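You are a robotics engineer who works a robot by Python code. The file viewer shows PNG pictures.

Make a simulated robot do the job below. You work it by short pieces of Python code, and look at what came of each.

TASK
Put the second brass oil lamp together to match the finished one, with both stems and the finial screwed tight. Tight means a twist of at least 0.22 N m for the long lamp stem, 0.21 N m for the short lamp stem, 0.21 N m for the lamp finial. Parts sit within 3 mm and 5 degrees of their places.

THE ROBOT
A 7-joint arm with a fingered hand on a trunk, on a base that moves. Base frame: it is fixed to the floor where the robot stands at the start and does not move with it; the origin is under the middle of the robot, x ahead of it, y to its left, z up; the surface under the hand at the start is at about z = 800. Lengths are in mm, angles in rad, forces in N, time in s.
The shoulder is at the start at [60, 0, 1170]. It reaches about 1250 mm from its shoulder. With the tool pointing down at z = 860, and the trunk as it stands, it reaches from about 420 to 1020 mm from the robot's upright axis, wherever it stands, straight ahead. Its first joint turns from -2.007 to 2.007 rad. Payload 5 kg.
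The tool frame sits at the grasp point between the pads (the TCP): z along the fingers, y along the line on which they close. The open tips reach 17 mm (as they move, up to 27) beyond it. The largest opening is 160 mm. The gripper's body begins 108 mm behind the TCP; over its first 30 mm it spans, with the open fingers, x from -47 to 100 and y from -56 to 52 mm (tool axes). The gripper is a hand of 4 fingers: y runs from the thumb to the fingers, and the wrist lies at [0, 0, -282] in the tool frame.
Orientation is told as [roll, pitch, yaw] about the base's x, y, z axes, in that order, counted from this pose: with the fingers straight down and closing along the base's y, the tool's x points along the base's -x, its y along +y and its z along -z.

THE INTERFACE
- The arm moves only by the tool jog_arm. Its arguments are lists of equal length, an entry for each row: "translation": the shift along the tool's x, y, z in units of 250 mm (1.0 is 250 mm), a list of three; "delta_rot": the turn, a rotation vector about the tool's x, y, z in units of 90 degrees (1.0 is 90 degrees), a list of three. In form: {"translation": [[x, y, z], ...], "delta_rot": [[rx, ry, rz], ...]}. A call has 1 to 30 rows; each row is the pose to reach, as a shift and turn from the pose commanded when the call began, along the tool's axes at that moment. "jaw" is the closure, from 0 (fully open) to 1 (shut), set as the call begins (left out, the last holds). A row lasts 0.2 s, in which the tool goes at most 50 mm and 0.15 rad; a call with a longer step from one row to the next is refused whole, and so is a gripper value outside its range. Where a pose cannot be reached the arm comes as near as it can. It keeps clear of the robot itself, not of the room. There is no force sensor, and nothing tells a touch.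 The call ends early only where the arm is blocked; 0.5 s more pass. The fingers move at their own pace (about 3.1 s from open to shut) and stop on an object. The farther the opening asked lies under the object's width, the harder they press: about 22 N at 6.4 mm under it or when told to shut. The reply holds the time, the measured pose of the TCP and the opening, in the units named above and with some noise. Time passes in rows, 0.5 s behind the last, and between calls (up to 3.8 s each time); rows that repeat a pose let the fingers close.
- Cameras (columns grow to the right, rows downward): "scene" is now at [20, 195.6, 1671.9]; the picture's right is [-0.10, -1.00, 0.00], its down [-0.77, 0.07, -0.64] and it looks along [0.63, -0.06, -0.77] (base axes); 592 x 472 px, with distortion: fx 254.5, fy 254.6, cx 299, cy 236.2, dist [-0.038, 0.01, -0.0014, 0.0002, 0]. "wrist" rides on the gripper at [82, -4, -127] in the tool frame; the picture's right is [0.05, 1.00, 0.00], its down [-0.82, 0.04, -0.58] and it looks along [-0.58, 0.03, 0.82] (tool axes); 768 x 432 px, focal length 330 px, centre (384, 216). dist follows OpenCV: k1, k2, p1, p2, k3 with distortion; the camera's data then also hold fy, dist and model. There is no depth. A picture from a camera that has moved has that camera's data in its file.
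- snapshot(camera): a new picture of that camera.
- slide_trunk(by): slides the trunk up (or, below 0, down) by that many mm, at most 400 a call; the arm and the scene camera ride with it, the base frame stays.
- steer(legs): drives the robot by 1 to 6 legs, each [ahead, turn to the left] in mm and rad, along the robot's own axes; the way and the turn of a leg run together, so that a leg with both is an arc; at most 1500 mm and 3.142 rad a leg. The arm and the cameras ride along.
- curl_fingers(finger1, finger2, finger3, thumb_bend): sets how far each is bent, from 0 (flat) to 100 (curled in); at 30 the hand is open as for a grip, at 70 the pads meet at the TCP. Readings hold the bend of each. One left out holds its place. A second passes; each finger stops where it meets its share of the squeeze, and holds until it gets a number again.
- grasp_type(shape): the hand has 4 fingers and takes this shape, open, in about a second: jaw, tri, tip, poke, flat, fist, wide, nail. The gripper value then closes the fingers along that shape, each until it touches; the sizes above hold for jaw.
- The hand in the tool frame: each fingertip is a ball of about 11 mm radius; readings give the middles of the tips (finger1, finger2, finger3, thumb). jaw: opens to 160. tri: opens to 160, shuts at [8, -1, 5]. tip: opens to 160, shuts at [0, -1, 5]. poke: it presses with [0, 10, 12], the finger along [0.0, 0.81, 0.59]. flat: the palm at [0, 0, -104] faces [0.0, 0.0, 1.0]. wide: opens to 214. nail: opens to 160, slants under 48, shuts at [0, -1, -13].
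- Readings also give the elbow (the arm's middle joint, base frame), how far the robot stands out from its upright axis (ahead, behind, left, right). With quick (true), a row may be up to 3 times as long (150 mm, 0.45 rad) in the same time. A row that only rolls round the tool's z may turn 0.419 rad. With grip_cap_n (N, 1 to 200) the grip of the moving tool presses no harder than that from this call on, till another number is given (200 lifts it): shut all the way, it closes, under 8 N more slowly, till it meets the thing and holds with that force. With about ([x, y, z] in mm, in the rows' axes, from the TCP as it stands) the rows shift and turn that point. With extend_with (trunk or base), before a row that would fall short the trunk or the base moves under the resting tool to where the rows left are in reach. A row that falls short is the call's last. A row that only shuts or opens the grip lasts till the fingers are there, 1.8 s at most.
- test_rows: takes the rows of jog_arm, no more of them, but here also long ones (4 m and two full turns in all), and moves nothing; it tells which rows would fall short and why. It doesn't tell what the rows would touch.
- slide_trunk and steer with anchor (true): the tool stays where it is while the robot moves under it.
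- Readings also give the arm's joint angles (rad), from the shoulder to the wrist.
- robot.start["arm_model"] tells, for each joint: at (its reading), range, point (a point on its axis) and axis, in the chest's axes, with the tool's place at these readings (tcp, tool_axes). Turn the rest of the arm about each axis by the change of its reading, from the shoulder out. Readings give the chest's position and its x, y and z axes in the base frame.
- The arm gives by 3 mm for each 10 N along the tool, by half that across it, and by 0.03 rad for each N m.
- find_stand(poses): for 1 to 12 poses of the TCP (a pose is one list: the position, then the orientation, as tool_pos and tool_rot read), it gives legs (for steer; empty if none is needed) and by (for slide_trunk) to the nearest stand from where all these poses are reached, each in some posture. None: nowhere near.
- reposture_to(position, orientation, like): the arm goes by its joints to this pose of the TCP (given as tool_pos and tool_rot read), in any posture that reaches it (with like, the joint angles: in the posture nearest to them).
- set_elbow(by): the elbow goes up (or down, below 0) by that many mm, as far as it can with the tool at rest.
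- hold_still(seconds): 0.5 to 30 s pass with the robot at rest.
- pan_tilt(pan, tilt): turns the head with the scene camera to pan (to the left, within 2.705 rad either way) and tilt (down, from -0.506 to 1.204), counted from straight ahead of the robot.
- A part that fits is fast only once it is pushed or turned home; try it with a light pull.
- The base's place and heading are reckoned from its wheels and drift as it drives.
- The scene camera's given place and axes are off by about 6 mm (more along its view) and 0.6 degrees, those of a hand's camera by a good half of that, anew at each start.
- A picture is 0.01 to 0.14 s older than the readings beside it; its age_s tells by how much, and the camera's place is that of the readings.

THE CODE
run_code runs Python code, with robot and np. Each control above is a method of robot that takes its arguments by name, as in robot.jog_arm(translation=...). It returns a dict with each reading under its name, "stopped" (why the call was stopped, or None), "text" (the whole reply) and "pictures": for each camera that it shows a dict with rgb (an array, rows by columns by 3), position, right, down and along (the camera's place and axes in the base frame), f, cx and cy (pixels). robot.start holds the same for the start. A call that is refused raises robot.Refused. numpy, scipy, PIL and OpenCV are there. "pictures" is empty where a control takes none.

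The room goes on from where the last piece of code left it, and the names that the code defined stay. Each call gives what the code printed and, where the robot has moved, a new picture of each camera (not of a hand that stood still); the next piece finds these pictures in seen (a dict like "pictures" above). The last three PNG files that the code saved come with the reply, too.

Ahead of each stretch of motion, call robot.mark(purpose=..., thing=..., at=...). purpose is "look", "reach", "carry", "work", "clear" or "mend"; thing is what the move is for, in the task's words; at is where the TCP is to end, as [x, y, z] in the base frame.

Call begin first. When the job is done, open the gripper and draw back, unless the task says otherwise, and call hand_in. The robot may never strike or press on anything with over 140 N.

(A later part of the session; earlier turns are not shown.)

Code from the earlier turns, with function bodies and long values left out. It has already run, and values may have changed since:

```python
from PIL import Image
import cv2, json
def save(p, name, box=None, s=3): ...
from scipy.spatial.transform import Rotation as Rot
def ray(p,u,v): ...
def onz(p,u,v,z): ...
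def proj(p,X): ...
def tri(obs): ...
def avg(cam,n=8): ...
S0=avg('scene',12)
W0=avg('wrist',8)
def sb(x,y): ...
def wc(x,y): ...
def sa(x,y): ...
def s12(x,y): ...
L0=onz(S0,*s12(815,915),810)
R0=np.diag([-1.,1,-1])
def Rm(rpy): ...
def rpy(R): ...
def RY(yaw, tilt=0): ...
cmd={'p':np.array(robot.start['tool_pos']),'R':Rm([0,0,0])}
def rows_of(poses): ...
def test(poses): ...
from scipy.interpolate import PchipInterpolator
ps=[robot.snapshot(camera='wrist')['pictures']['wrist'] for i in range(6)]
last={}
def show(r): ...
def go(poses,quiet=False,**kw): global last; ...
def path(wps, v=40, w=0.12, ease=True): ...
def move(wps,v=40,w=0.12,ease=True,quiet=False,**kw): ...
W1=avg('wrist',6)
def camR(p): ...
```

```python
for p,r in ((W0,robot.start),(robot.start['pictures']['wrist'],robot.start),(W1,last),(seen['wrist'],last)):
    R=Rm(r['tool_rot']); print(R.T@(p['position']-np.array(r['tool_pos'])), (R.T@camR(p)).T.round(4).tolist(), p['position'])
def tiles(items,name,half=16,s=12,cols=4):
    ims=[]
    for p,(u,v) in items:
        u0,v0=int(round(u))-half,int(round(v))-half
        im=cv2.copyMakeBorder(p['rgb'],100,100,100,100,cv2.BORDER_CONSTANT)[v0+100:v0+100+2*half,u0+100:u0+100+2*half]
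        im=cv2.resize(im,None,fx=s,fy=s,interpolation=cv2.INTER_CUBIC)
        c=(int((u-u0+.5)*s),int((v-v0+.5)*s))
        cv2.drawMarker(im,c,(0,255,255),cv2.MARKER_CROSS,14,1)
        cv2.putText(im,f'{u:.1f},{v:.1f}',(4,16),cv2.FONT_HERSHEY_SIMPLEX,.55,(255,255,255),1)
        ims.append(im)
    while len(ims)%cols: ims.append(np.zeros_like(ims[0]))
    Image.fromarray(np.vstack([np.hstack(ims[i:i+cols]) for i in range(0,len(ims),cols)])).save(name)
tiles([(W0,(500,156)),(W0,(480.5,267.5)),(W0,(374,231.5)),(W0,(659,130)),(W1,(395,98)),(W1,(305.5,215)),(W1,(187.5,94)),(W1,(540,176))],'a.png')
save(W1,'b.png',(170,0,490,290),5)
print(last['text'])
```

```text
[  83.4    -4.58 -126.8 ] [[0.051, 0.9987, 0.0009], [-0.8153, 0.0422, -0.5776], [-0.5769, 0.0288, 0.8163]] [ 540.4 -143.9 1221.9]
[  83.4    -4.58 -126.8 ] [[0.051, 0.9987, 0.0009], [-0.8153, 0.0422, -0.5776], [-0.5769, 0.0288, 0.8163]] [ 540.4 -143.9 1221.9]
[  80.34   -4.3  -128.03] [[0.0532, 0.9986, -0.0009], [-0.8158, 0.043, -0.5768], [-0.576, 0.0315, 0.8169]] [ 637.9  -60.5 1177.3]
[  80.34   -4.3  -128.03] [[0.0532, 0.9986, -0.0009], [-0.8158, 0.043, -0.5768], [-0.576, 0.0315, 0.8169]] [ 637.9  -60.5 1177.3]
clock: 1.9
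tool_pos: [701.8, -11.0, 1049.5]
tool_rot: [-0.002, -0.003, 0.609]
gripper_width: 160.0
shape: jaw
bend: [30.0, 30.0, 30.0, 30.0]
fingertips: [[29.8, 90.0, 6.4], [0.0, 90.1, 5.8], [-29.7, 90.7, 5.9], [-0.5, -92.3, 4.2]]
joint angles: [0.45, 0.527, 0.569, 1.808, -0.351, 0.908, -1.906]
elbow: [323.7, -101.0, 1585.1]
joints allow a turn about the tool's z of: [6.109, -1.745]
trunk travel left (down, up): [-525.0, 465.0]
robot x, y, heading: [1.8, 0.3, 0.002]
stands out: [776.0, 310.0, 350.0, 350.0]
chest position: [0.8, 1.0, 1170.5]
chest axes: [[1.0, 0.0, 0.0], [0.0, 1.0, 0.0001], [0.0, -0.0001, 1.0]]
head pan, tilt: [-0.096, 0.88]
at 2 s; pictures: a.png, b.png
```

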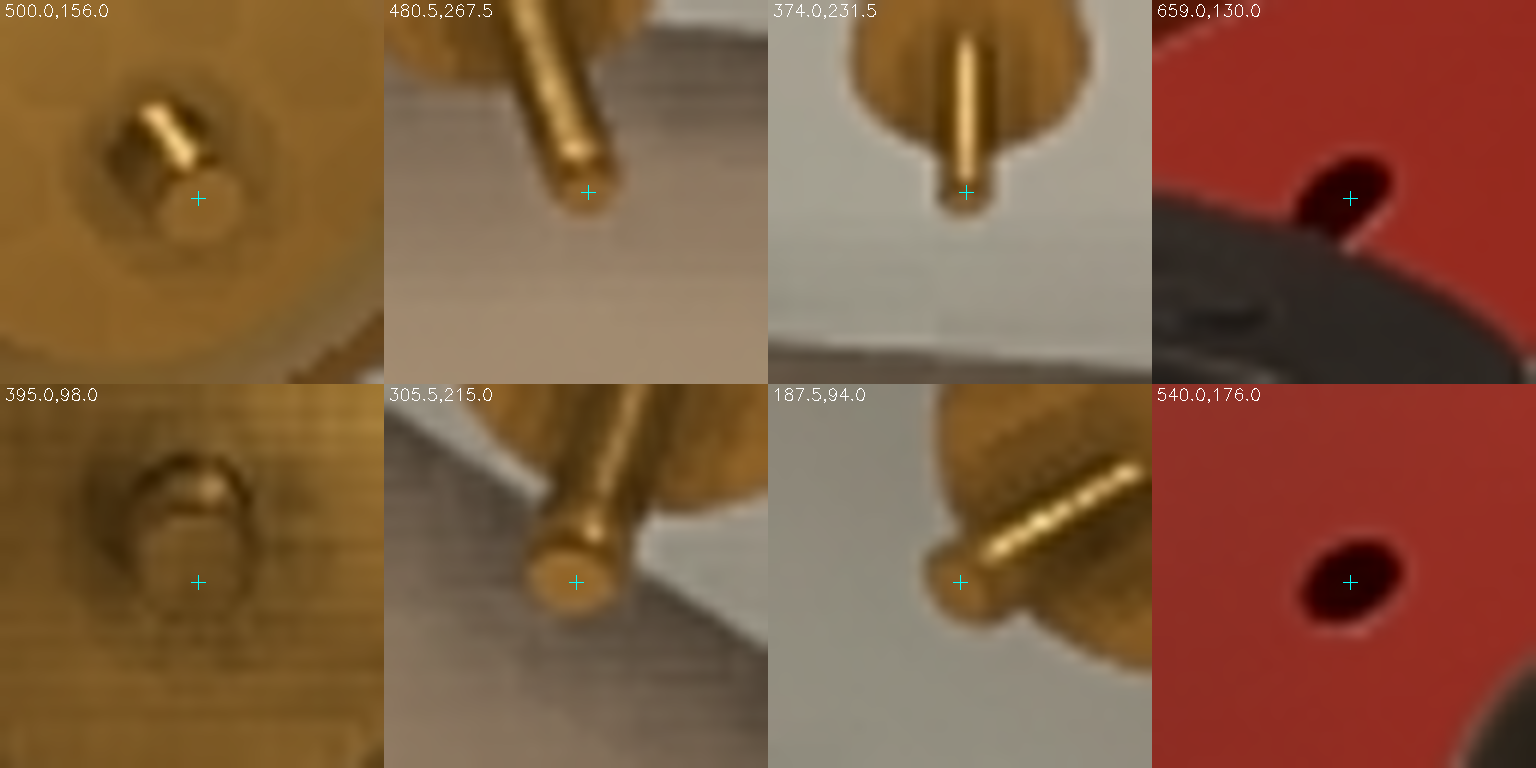

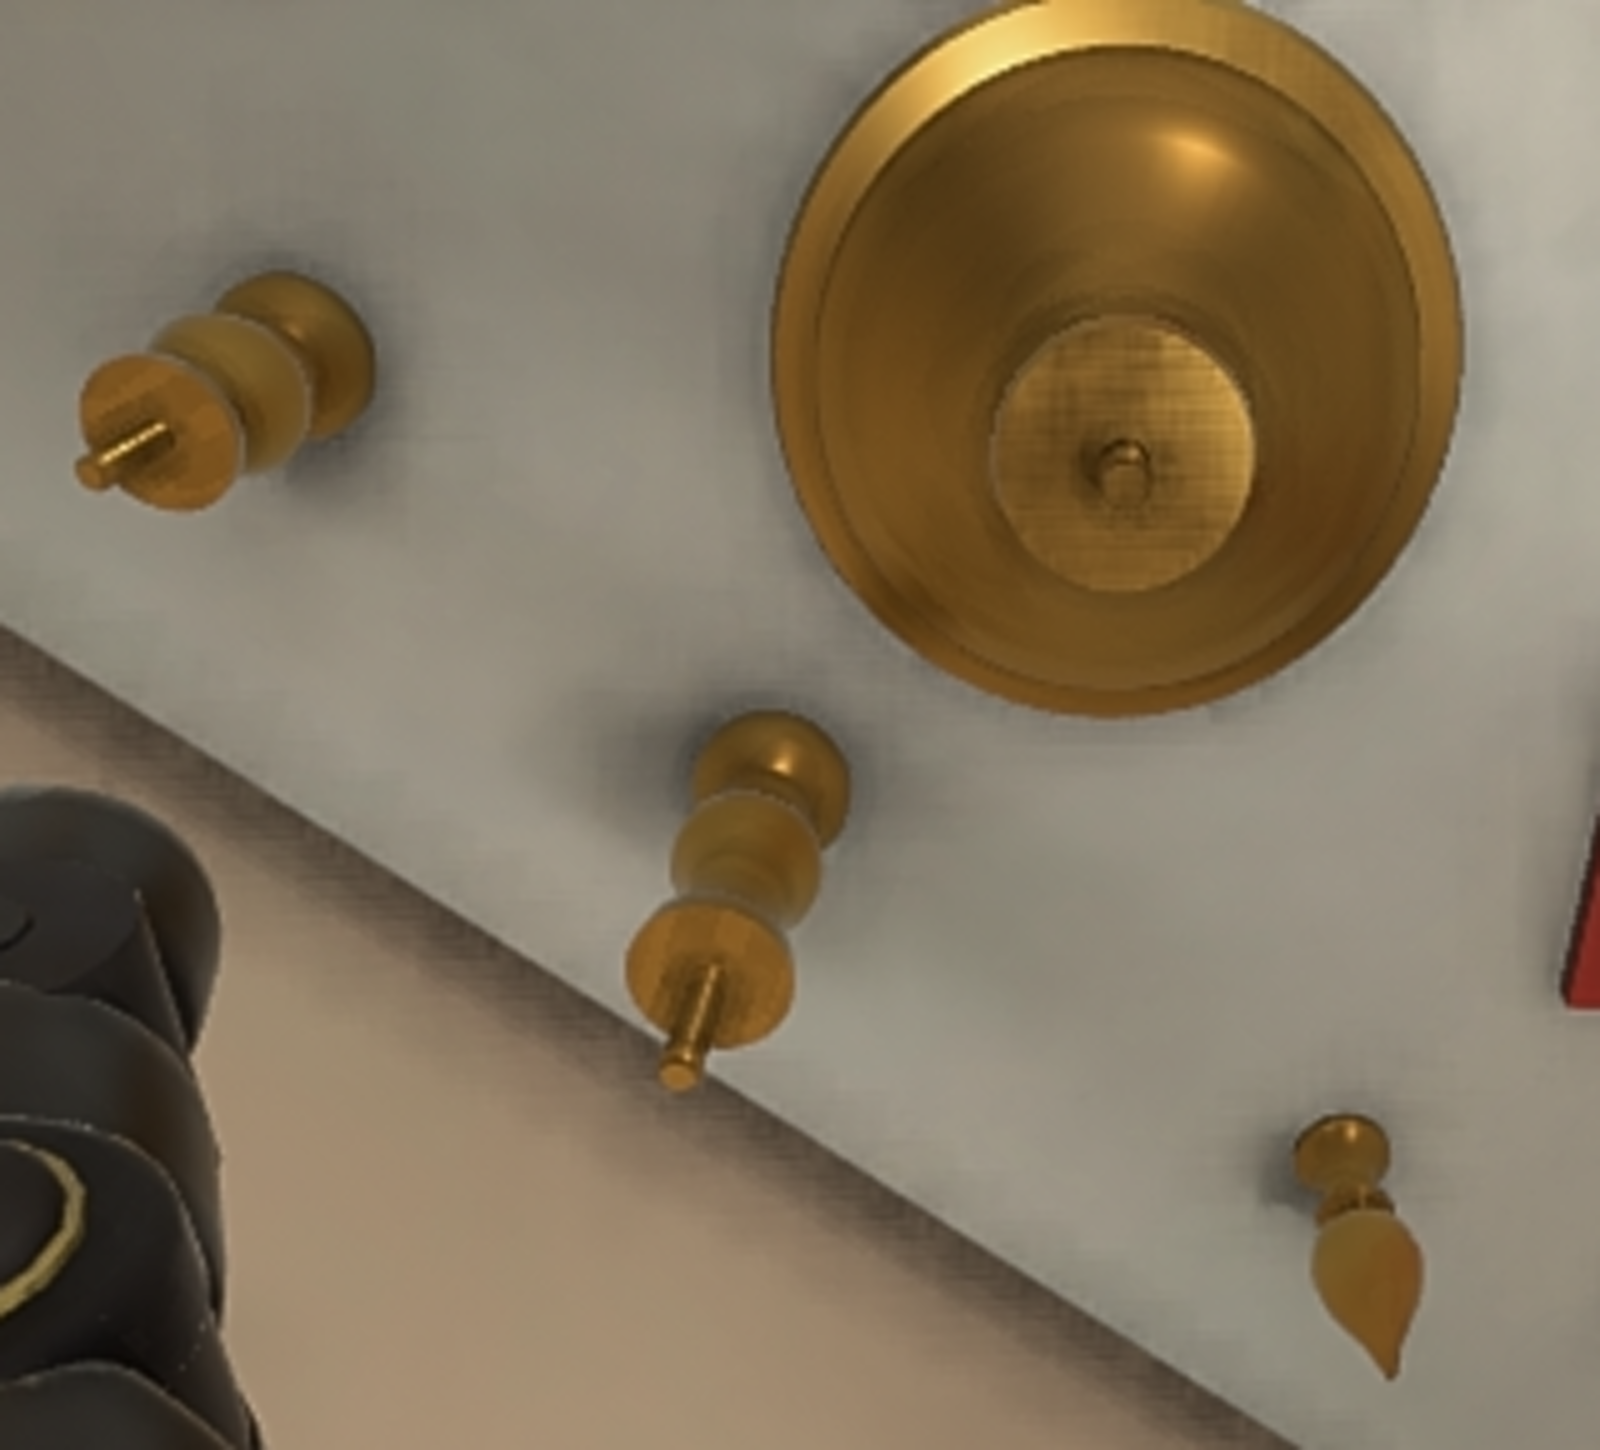

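```python
pairs=[(robot.start,W0),(last,W1)]
F={'footstud':[(W0,500.2,156.6),(W1,394.4,96.7)],'longtip':[(W0,480.2,267.6),(W1,305.1,215.0)],'shorttip':[(W0,373.9,231.7),(W1,188.2,94.4)],'redhole':[(W0,658.5,130.4),(W1,540.1,175.9)],
'cardcorner':[(W0,*wc(1168,40)),(W1,*wc(1085,30))],'red1':[(W0,*wc(1183,222)),(W1,*wc(998,247))]}
for k,o in F.items(): print(k,tri(o))
print('redcorner', tri([(W0,*wc(1390,268)),(W1,*wc(966,402))]), tri([(W0,*wc(1183,222)),(W1,*wc(966,402))]), tri([(W0,*wc(1368,125)),(W1,*wc(998,247))]))
print('fin', tri([(W0,*wc(1322,37)),(W1,*wc(1195,134))]))
poses,y=path([([760,130,1065],70,6),([770,330,1060],105,20)])
print(len(poses), test(poses)['text'])
```

```text
footstud (array([700.75,   0.38, 864.56]), [0.1, 0.1])
longtip (array([828.9 ,  -7.89, 918.16]), [0.1, 0.1])
shorttip (array([ 803.31, -144.22,  886.33]), [0.3, 0.3])
redhole (array([673.4 , 204.2 , 825.12]), [0.3, 0.3])
cardcorner (array([563.4 ,  79.01, 796.04]), [0.1, 0.1])
red1 (array([663.01, 131.46, 792.47]), [0.2, 0.2])
redcorner (array([ 635.33,   22.93, 1055.33]), [37.0, 37.0]) (array([  132.56, -1146.05,  2786.44]), [38.0, 38.0]) (array([611.67,  43.45, 987.75]), [39.6, 39.6])
fin (array([557.37, 163.49, 797.45]), [0.7, 0.7])
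12 every row is in reach
fingertips at the last pose, as now bent (base frame): [[689.0, 282.0, 1044.0], [682.0, 309.0, 1055.0], [674.0, 337.0, 1065.0], [858.0, 356.0, 1056.0]]
at 2 s; pictures: scene, wrist
```

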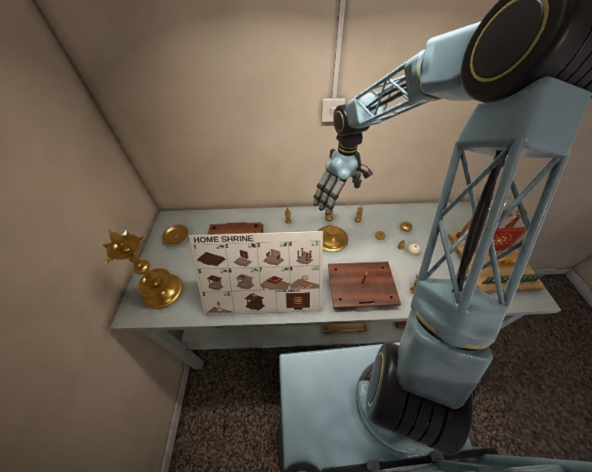

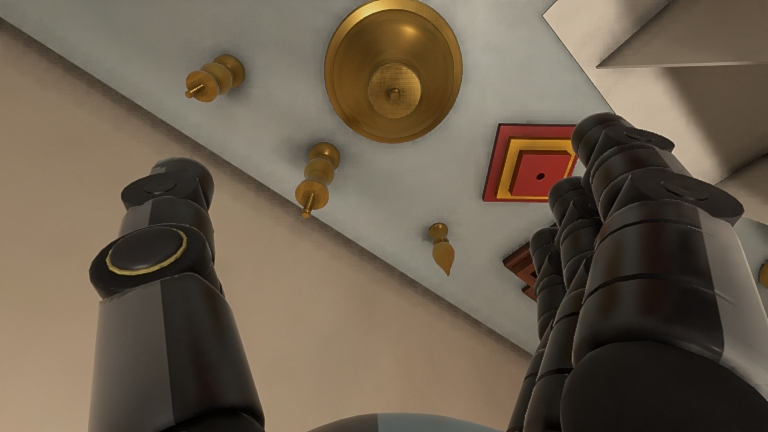

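```python
r=move([([760,130,1065],70,6),([770,330,1060],105,20)])
W2=avg('wrist',6); pairs.append((r,W2))
save(W2,'a.png',None,2)
```

```text
stopped None | t 4.9 pos [768.6, 330.4, 1060.3] rot [  0.23 -20.17 104.97] w 160.0 bend [30.0, 30.0, 30.0, 30.0]
  q [0.241, 0.915, 0.969, 1.414, -0.426, 1.056, -2.74] elbow [464.1, -62.9, 1453.5] chest [0.6, 1.2, 1170.5] | cmd [ 770.  330. 1060.] [  0. -20. 105.]
at 5 s; pictures: scene, wrist, a.png
```

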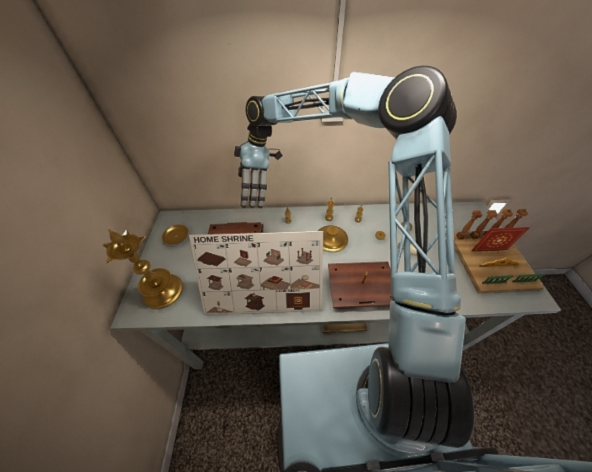

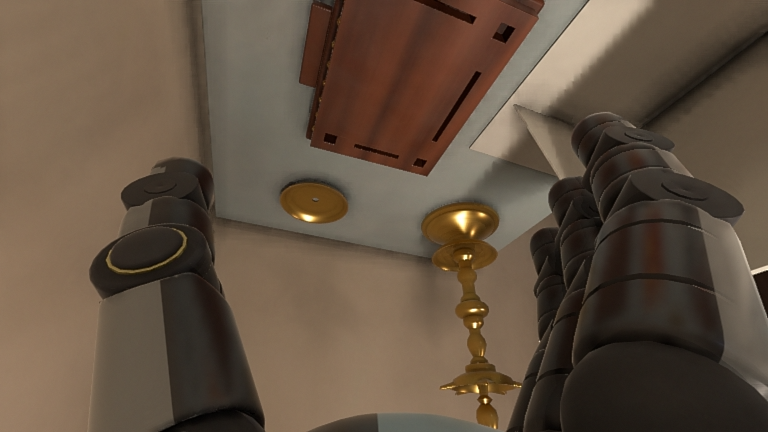

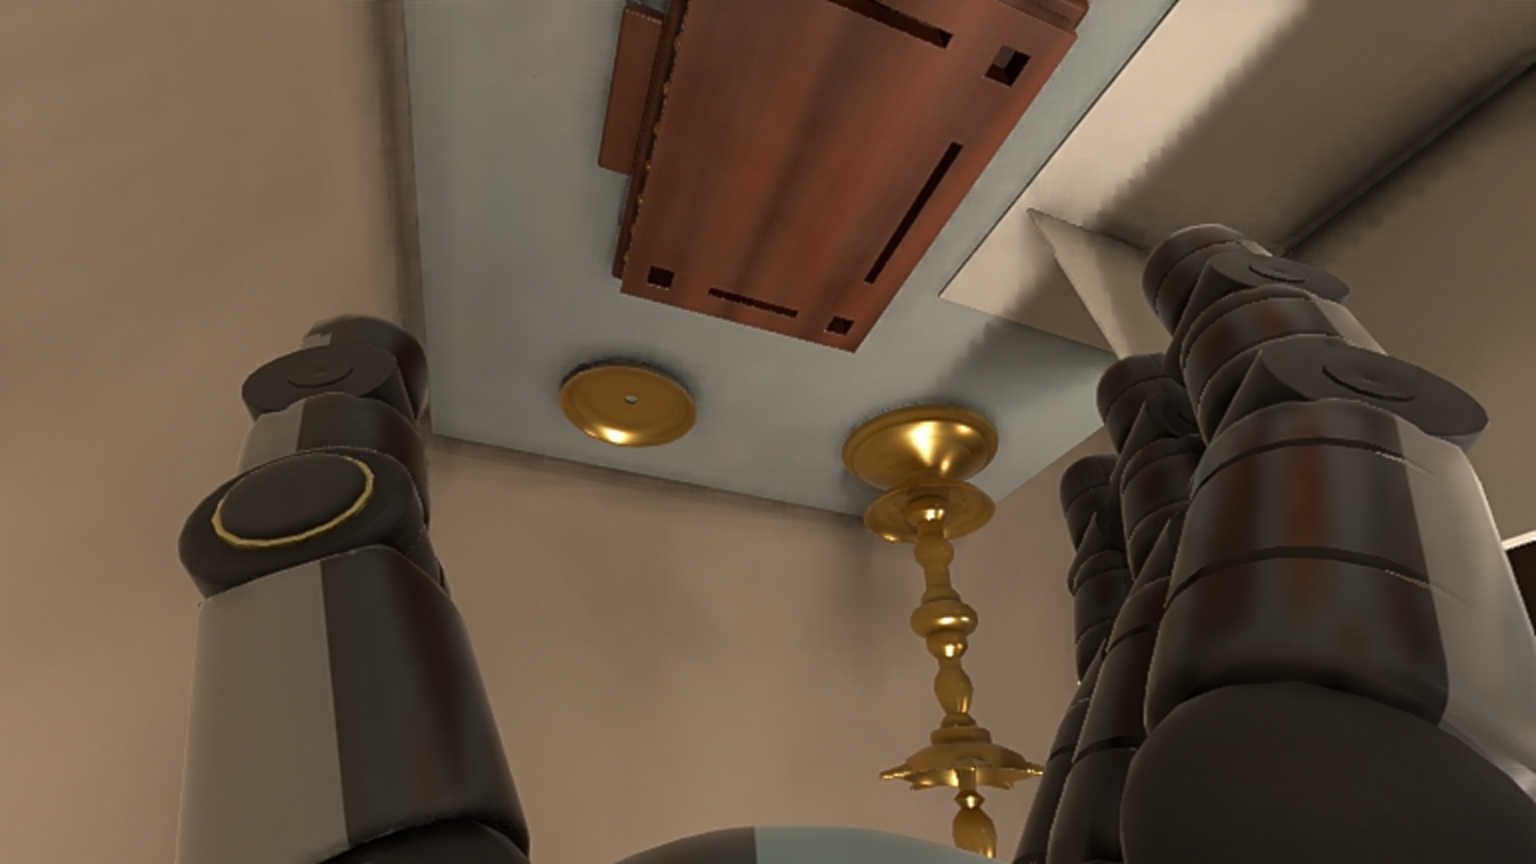

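```python
W2=avg('wrist',16); S2=avg('scene',8)
def rect(p,C,z0,z1,hw=80,s=3,name=None,grid=True):
    # resample onto the vertical plane through axis C that faces the camera
    n=np.array([C[0]-p['position'][0],C[1]-p['position'][1],0.]); n/=np.linalg.norm(n); e=np.array([n[1],-n[0],0])
    a=np.arange(-hw,hw,1/s); z=np.arange(z1,z0,-1/s); A,Z=np.meshgrid(a,z)
    X=np.array([C[0],C[1],0])+A[...,None]*e+Z[...,None]*np.array([0,0,1.])
    uv=proj(p,X.reshape(-1,3)).reshape(*A.shape,2).astype(np.float32)
    im=cv2.remap(p['rgb'],uv[...,0],uv[...,1],cv2.INTER_CUBIC)
    if grid:
        for zz in range(int(np.ceil(z0/10))*10,int(z1),10):
            y=int((z1-zz)*s); cv2.line(im,(0,y),(12,y),(0,255,255),1); cv2.putText(im,str(zz),(14,y+4),cv2.FONT_HERSHEY_SIMPLEX,.38,(255,255,255),1)
        for aa in range(-int(hw//10)*10,int(hw),10):
            x=int((aa+hw)*s); cv2.line(im,(x,0),(x,16 if aa==0 else 8),(0,255,255),1)
    if name: Image.fromarray(im).save(name)
    return im
Lc,e=tri([(W2,*wc(944,620)),(S0,*s12(562,628))]); print(Lc,e, onz(W2,*wc(921,447),800))
rect(W2,Lc,750,1150,hw=100,s=3.5,name='a.png')
rect(W2,Lc,930,1110,hw=90,s=7,name='b.png')
save(S2,'c.png',(440,190,580,320),8)
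```

```text
[512.52 667.39 972.62] [1.0, 1.0] [505.72 675.13 800.  ]
at 5 s; pictures: a.png, b.png, c.png
```

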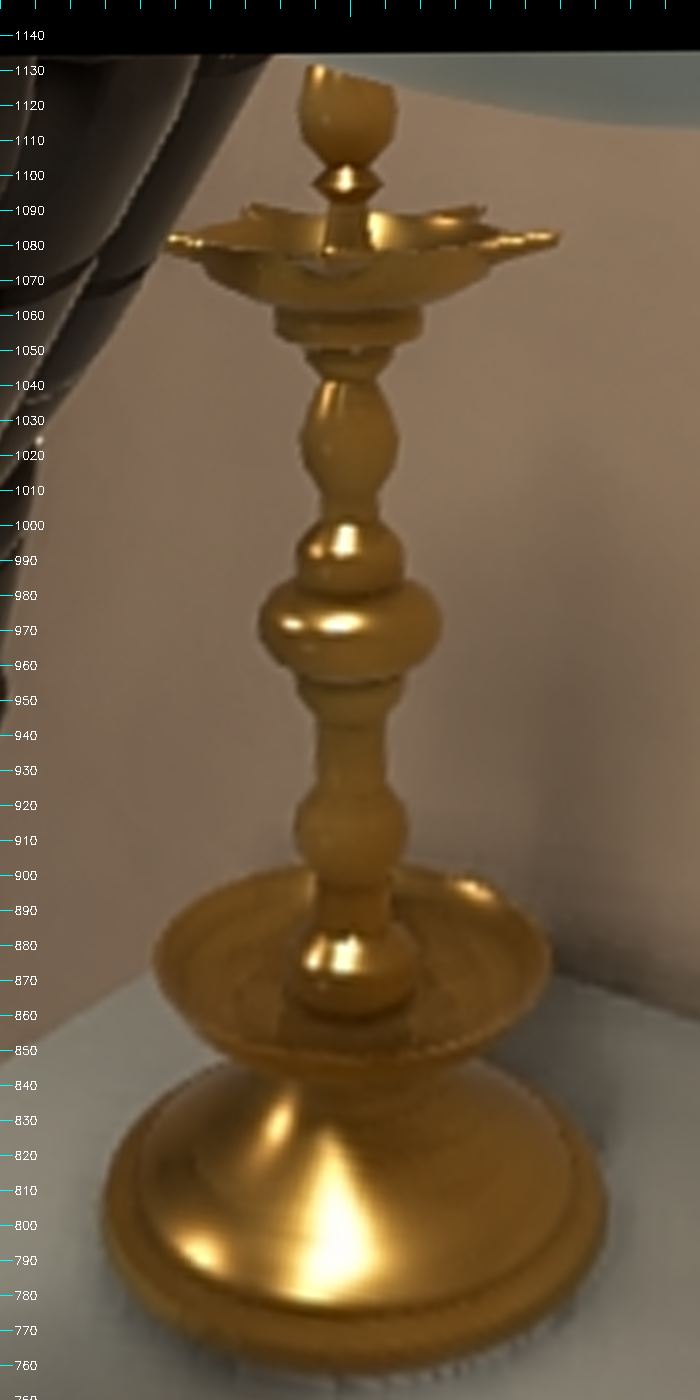

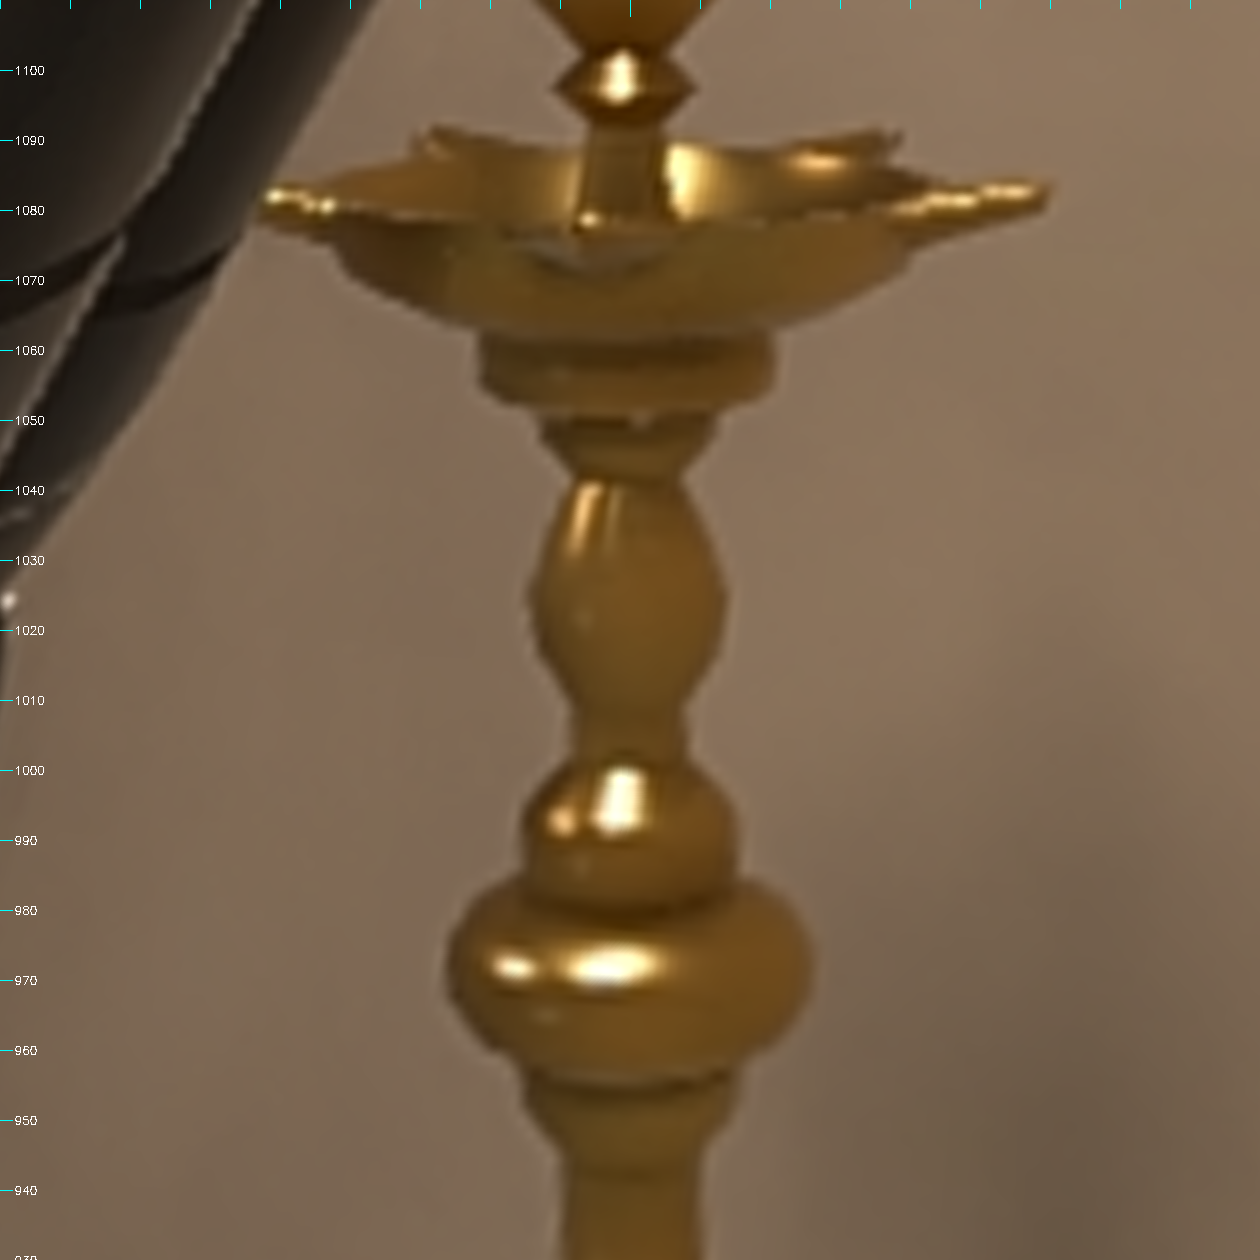

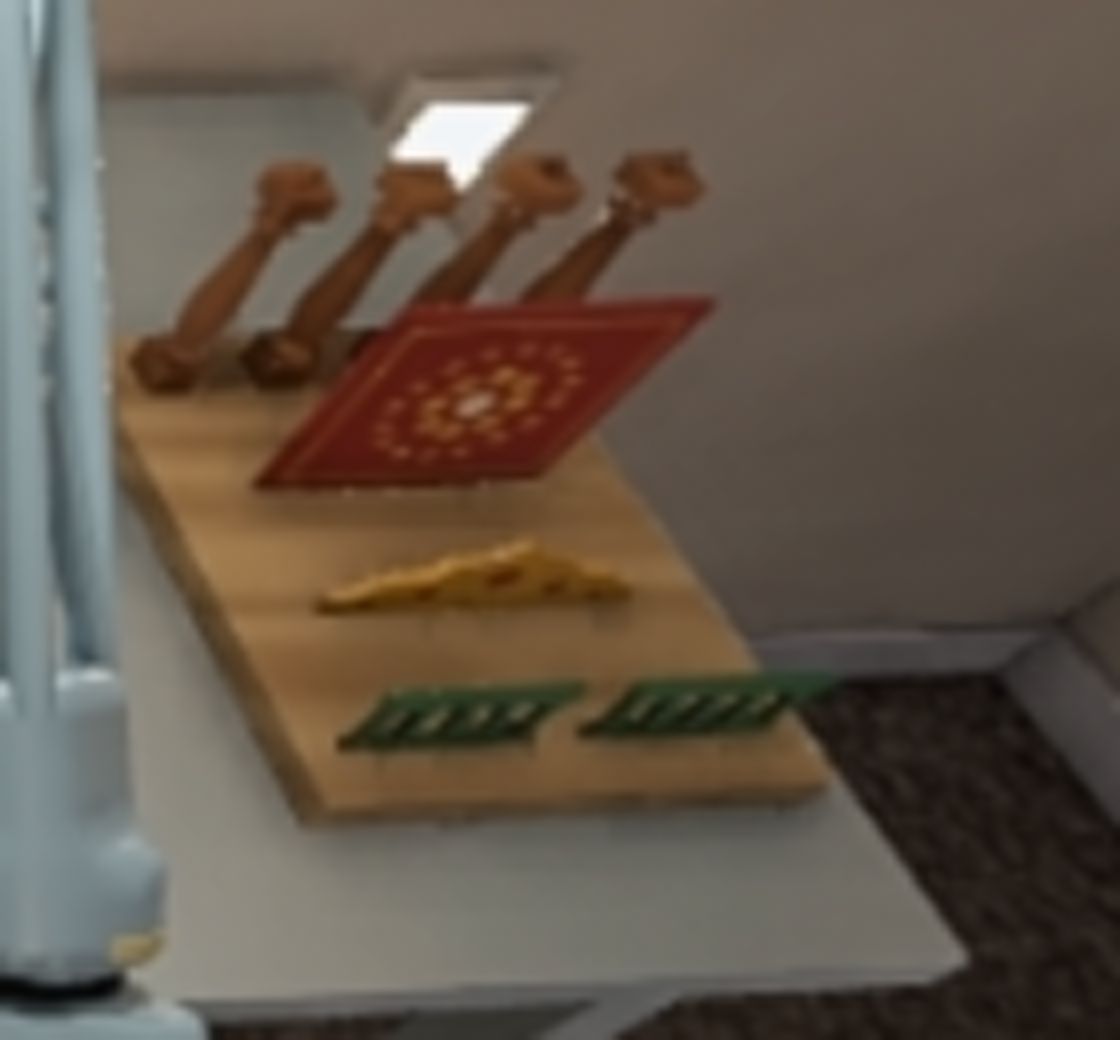

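```python
from scipy.optimize import least_squares
from scipy.ndimage import map_coordinates, gaussian_filter
def circ(c,r,n=72,tilt=(0,0),a0=0,a1=360):
    a=np.radians(np.linspace(a0,a1,n,endpoint=(a1-a0)<360))
    P=np.stack([r*np.cos(a),r*np.sin(a),0*a],1)
    return np.array(c)+Rot.from_rotvec([tilt[0],tilt[1],0]).apply(P)
def overlay(p,curves,name,box=None,s=4,pts=None):
    if box is None:
        uv=np.vstack([proj(p,c) for c in curves]); lo=np.maximum(uv.min(0)-15,0).astype(int); hi=(uv.max(0)+15).astype(int); box=(lo[0],lo[1],hi[0],hi[1])
    im=cv2.resize(np.ascontiguousarray(p['rgb'][box[1]:box[3],box[0]:box[2]]),None,fx=s,fy=s,interpolation=cv2.INTER_CUBIC)
    for c in curves:
        for u,v in proj(p,c): cv2.circle(im,(int(round((u-box[0]+.5)*s-.5)),int(round((v-box[1]+.5)*s-.5))),1,(0,255,255),-1)
    if pts is not None:
        for u,v in pts: cv2.circle(im,(int(round((u-box[0]+.5)*s-.5)),int(round((v-box[1]+.5)*s-.5))),1,(255,0,255),-1)
    if name: Image.fromarray(im).save(name)
    return im
print('hole',[onz(W2,*wc(630,399),z) for z in (795,800)])
print('wall',[onz(W2,*wc(*uv),797) for uv in [(432,435),(860,517),(405,20)]], 'cardbase',onz(W2,*wc(940,296),798))
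# card top edge
o,d1=ray(W2,*wc(1503,541)); _,d2=ray(W2,*wc(1535,534))
for uv in [(598,328),(800,322)]:
    oo,dd=ray(S0,*sa(*uv)); 
    print(tri([(W2,*wc(1520,537)),(S0,*sa(*uv))]))
for uv in [(640,327),(700,325),(760,323),(900,320)]: print(uv,tri([(W2,*wc(1520,537)),(S0,*sa(*uv))]))
c=onz(W2,*wc(630,399),799)
overlay(W2,[circ([c[0],c[1],814],57),circ(c,5,12)],'a.png',s=10)
save(W2,'b.png',(700,230,768,330),8)
```

```text
hole [array([781.46, 696.48, 795.  ]), array([781.74, 689.7 , 800.  ])]
wall [array([954.27, 812.58, 797.  ]), array([498.34, 832.24, 797.  ]), array([932.  , 417.98, 797.  ])] cardbase [586.69 497.49 798.  ]
(array([ 496.  ,  398.8 , 1084.28]), [74.6, 74.6])
(array([ 529.28,  349.85, 1071.34]), [31.9, 31.9])
(640, 327) (array([ 503.13,  389.35, 1081.17]), [66.1, 66.1])
(700, 325) (array([ 513.32,  375.14, 1077.15]), [53.7, 53.7])
(760, 323) (array([ 523.14,  360.19, 1073.54]), [40.8, 40.8])
(900, 320) (array([ 543.2 ,  322.85, 1066.82]), [8.9, 8.9])
at 5 s; pictures: a.png, b.png
```

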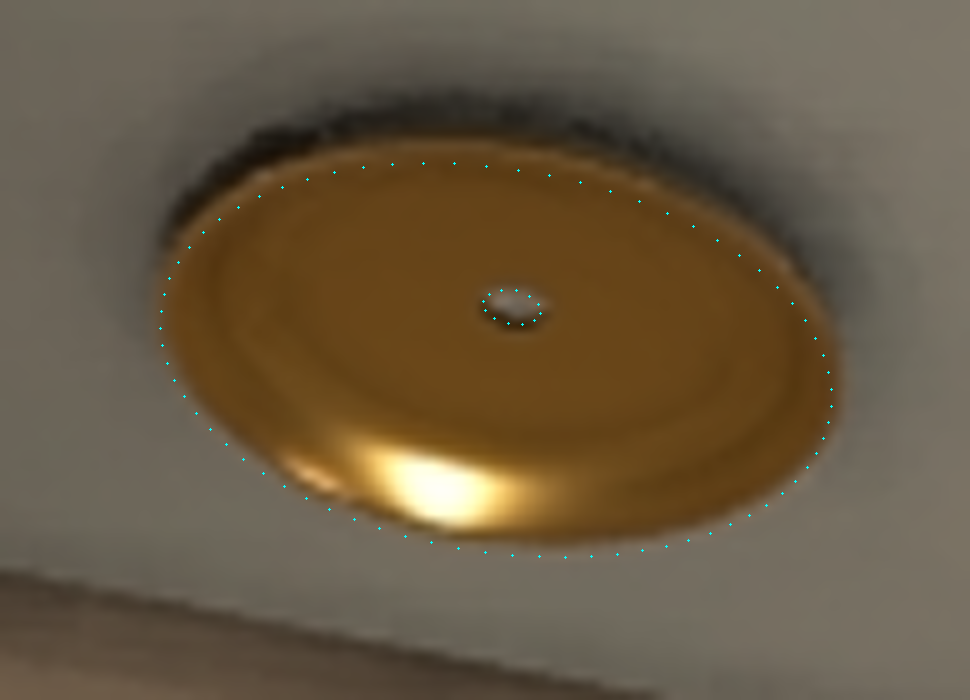

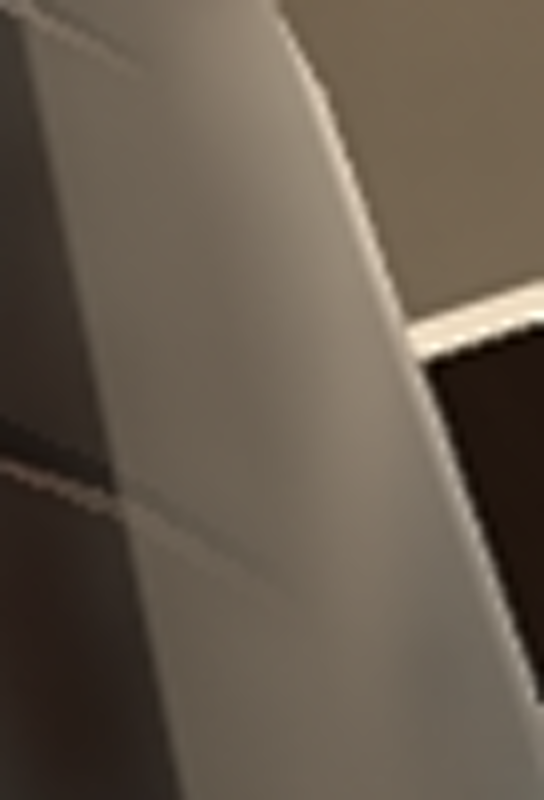

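```python
print([onz(W2,*wc(*uv),835) for uv in [(622,291),(855,351)]])
wps=[([778,560,1010],72,14),([772,679,885],50,11)]
poses,y=path(wps); t=test(poses+[([782,690,826],RY(50,11))])['text']; print(t)
if t.startswith('every'):
    robot.mark(purpose='reach',thing='drip dish of the lamp',at=[782,690,826])
    r=move(wps,jaw=0.11); print(r['fingertips'])
    W3=avg('wrist',8); pairs.append((r,W3)); save(W3,'a.png',None,2)
```

```text
[array([804.77, 528.87, 835.  ]), array([639.42, 533.82, 835.  ])]
every row is in reach
fingertips at the last pose, as now bent (base frame): [[694.0, 727.0, 815.0], [713.0, 750.0, 821.0], [732.0, 772.0, 826.0], [852.0, 632.0, 822.0]]
stopped None | t 7.8 pos [771.6, 678.6, 886.2] rot [  0.06 -10.71  50.13] w 141.2 bend [35.0, 34.0, 35.0, 35.0]
  q [-0.602, 1.272, 0.475, 0.71, -0.492, 1.044, -1.517] elbow [446.8, 292.7, 1281.8] chest [-0.1, 0.7, 1169.6] | cmd [772. 679. 885.] [ -0. -11.  50.]
[[29.9, 80.9, 7.4], [-0.2, 82.1, 7.3], [-29.9, 81.6, 7.8], [0.5, -83.3, 3.5]]
at 8 s; pictures: scene, wrist, a.png
```

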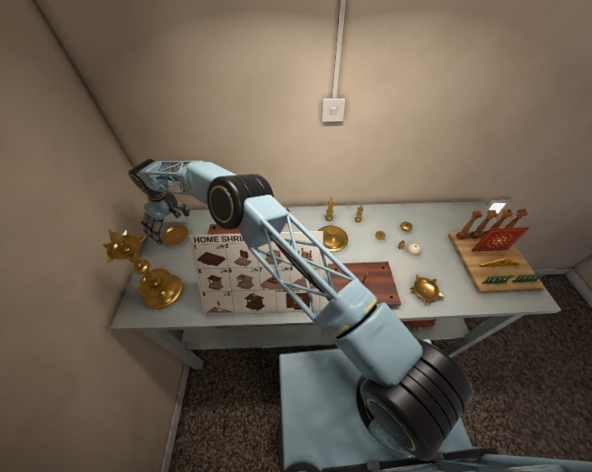

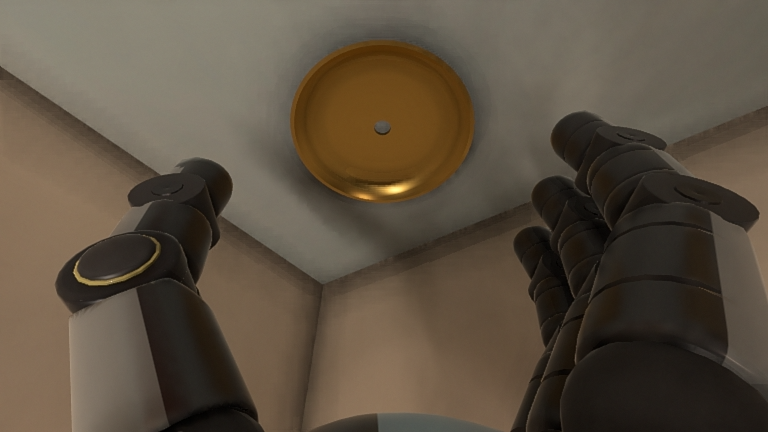

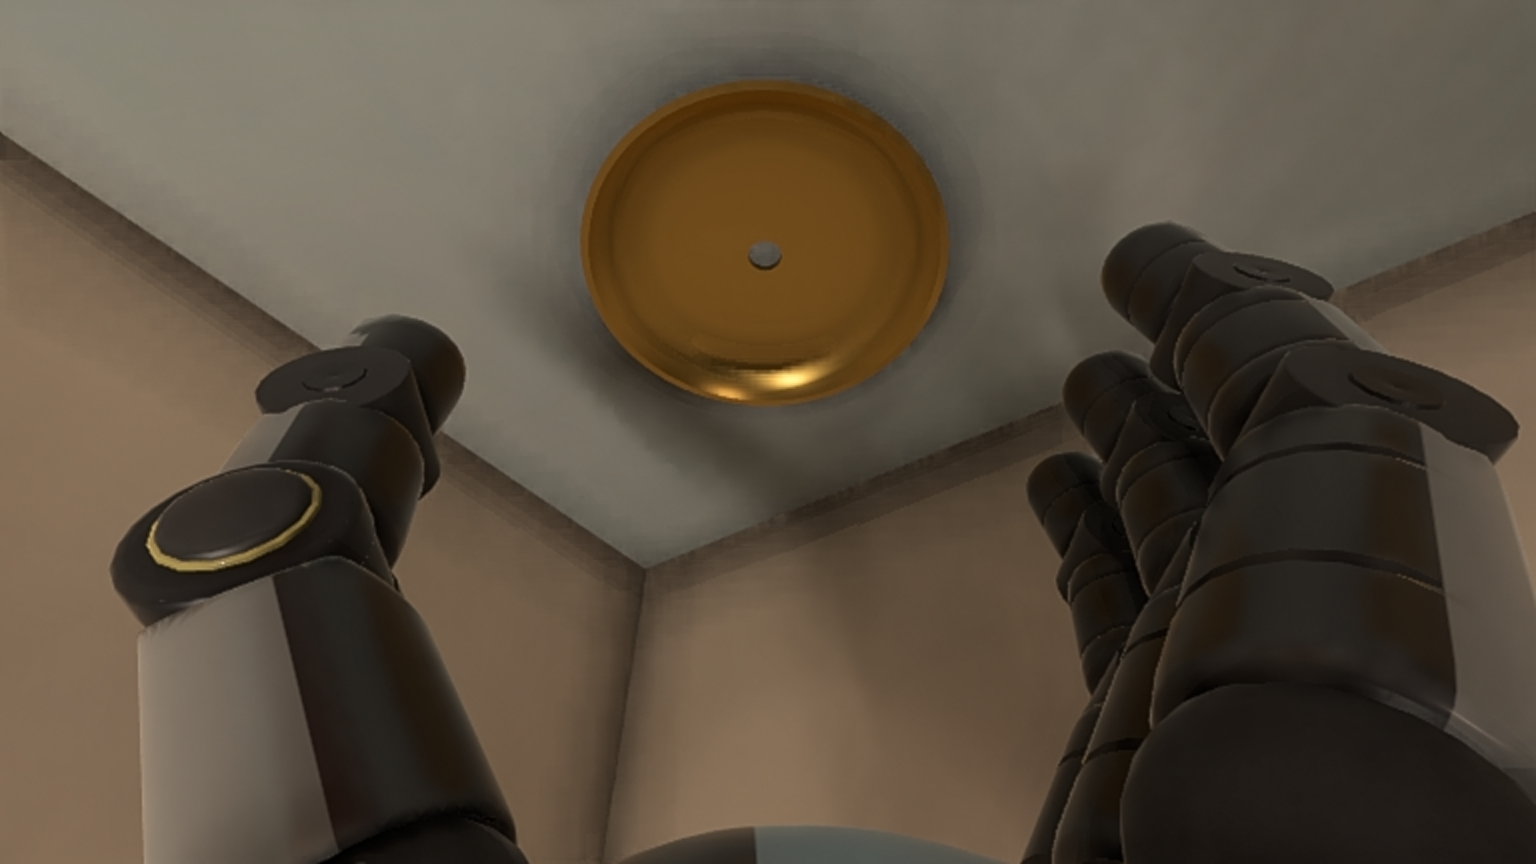

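```python
def mount():
    ts=[];Rs=[]
    for r,p in pairs:
        R=Rm(r['tool_rot']); Rs.append(R.T@camR(p))
    Rc=Rot.from_matrix(np.array(Rs)).mean().as_matrix()
    for r,p in pairs:
        R=camR(p)@Rc.T; ts.append(R.T@(p['position']-np.array(r['tool_pos'])))
    return np.mean(ts,0),Rc,np.array(ts)
tc,Rc,ts=mount(); print(tc,ts,Rc.T)
def toolpose(p):
    R=Rot.from_matrix(camR(p)@Rc.T).as_matrix(); return p['position']-R@tc,R
cal=np.zeros(6)  # camera correction in tool frame: shift mm, rotvec rad
def C(p,cal_=None,tool=False):
    c=cal if cal_ is None else cal_
    P,R=toolpose(p)
    if tool: P,R=np.zeros(3),np.eye(3)
    M=R@Rot.from_rotvec(c[3:6]).as_matrix()@Rc
    q=dict(p); q['position']=P+R@(tc+c[:3]); q['right'],q['down'],q['along']=M.T
    q['cx']=383.5;q['cy']=215.5
    return q
def sph(p,c,r,n=60):
    d=np.array(c)-p['position']; D=np.linalg.norm(d); d/=D
    e1=np.cross(d,p['down']); e1/=np.linalg.norm(e1); e2=np.cross(d,e1); a=np.linspace(0,2*np.pi,n,endpoint=False)
    return np.array(c)-d*r*r/D+r*np.sqrt(1-r*r/D/D)*(np.outer(np.cos(a),e1)+np.outer(np.sin(a),e2))
q=C(W3,tool=True)
overlay(q,[sph(q,c,11) for c in last['fingertips'][:3]],'a.png',box=(495,95,655,290),s=6)
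overlay(q,[sph(q,last['fingertips'][3],11)],'b.png',box=(150,140,260,240),s=8)
print(tri([(C(W2),*wc(630,399)),(C(W3),*wc(764.5,255))]), tri([(C(W2),*wc(432,435)),(C(W3),*wc(646,568))]))
save(W3,'c.png',(280,30,490,215),6)
```

```text
[  82.08   -3.67 -126.94] [[  83.42   -4.66 -126.78]
 [  80.51   -3.98 -127.95]
 [  82.4    -1.49 -126.41]
 [  81.99   -4.56 -126.62]] [[ 0.05  1.    0.  ]
 [-0.82  0.04 -0.58]
 [-0.58  0.03  0.82]]
(array([780.72, 686.93, 802.77]), [0.2, 0.2]) (array([950.44, 803.53, 801.4 ]), [1.7, 1.7])
at 8 s; pictures: a.png, b.png, c.png
```

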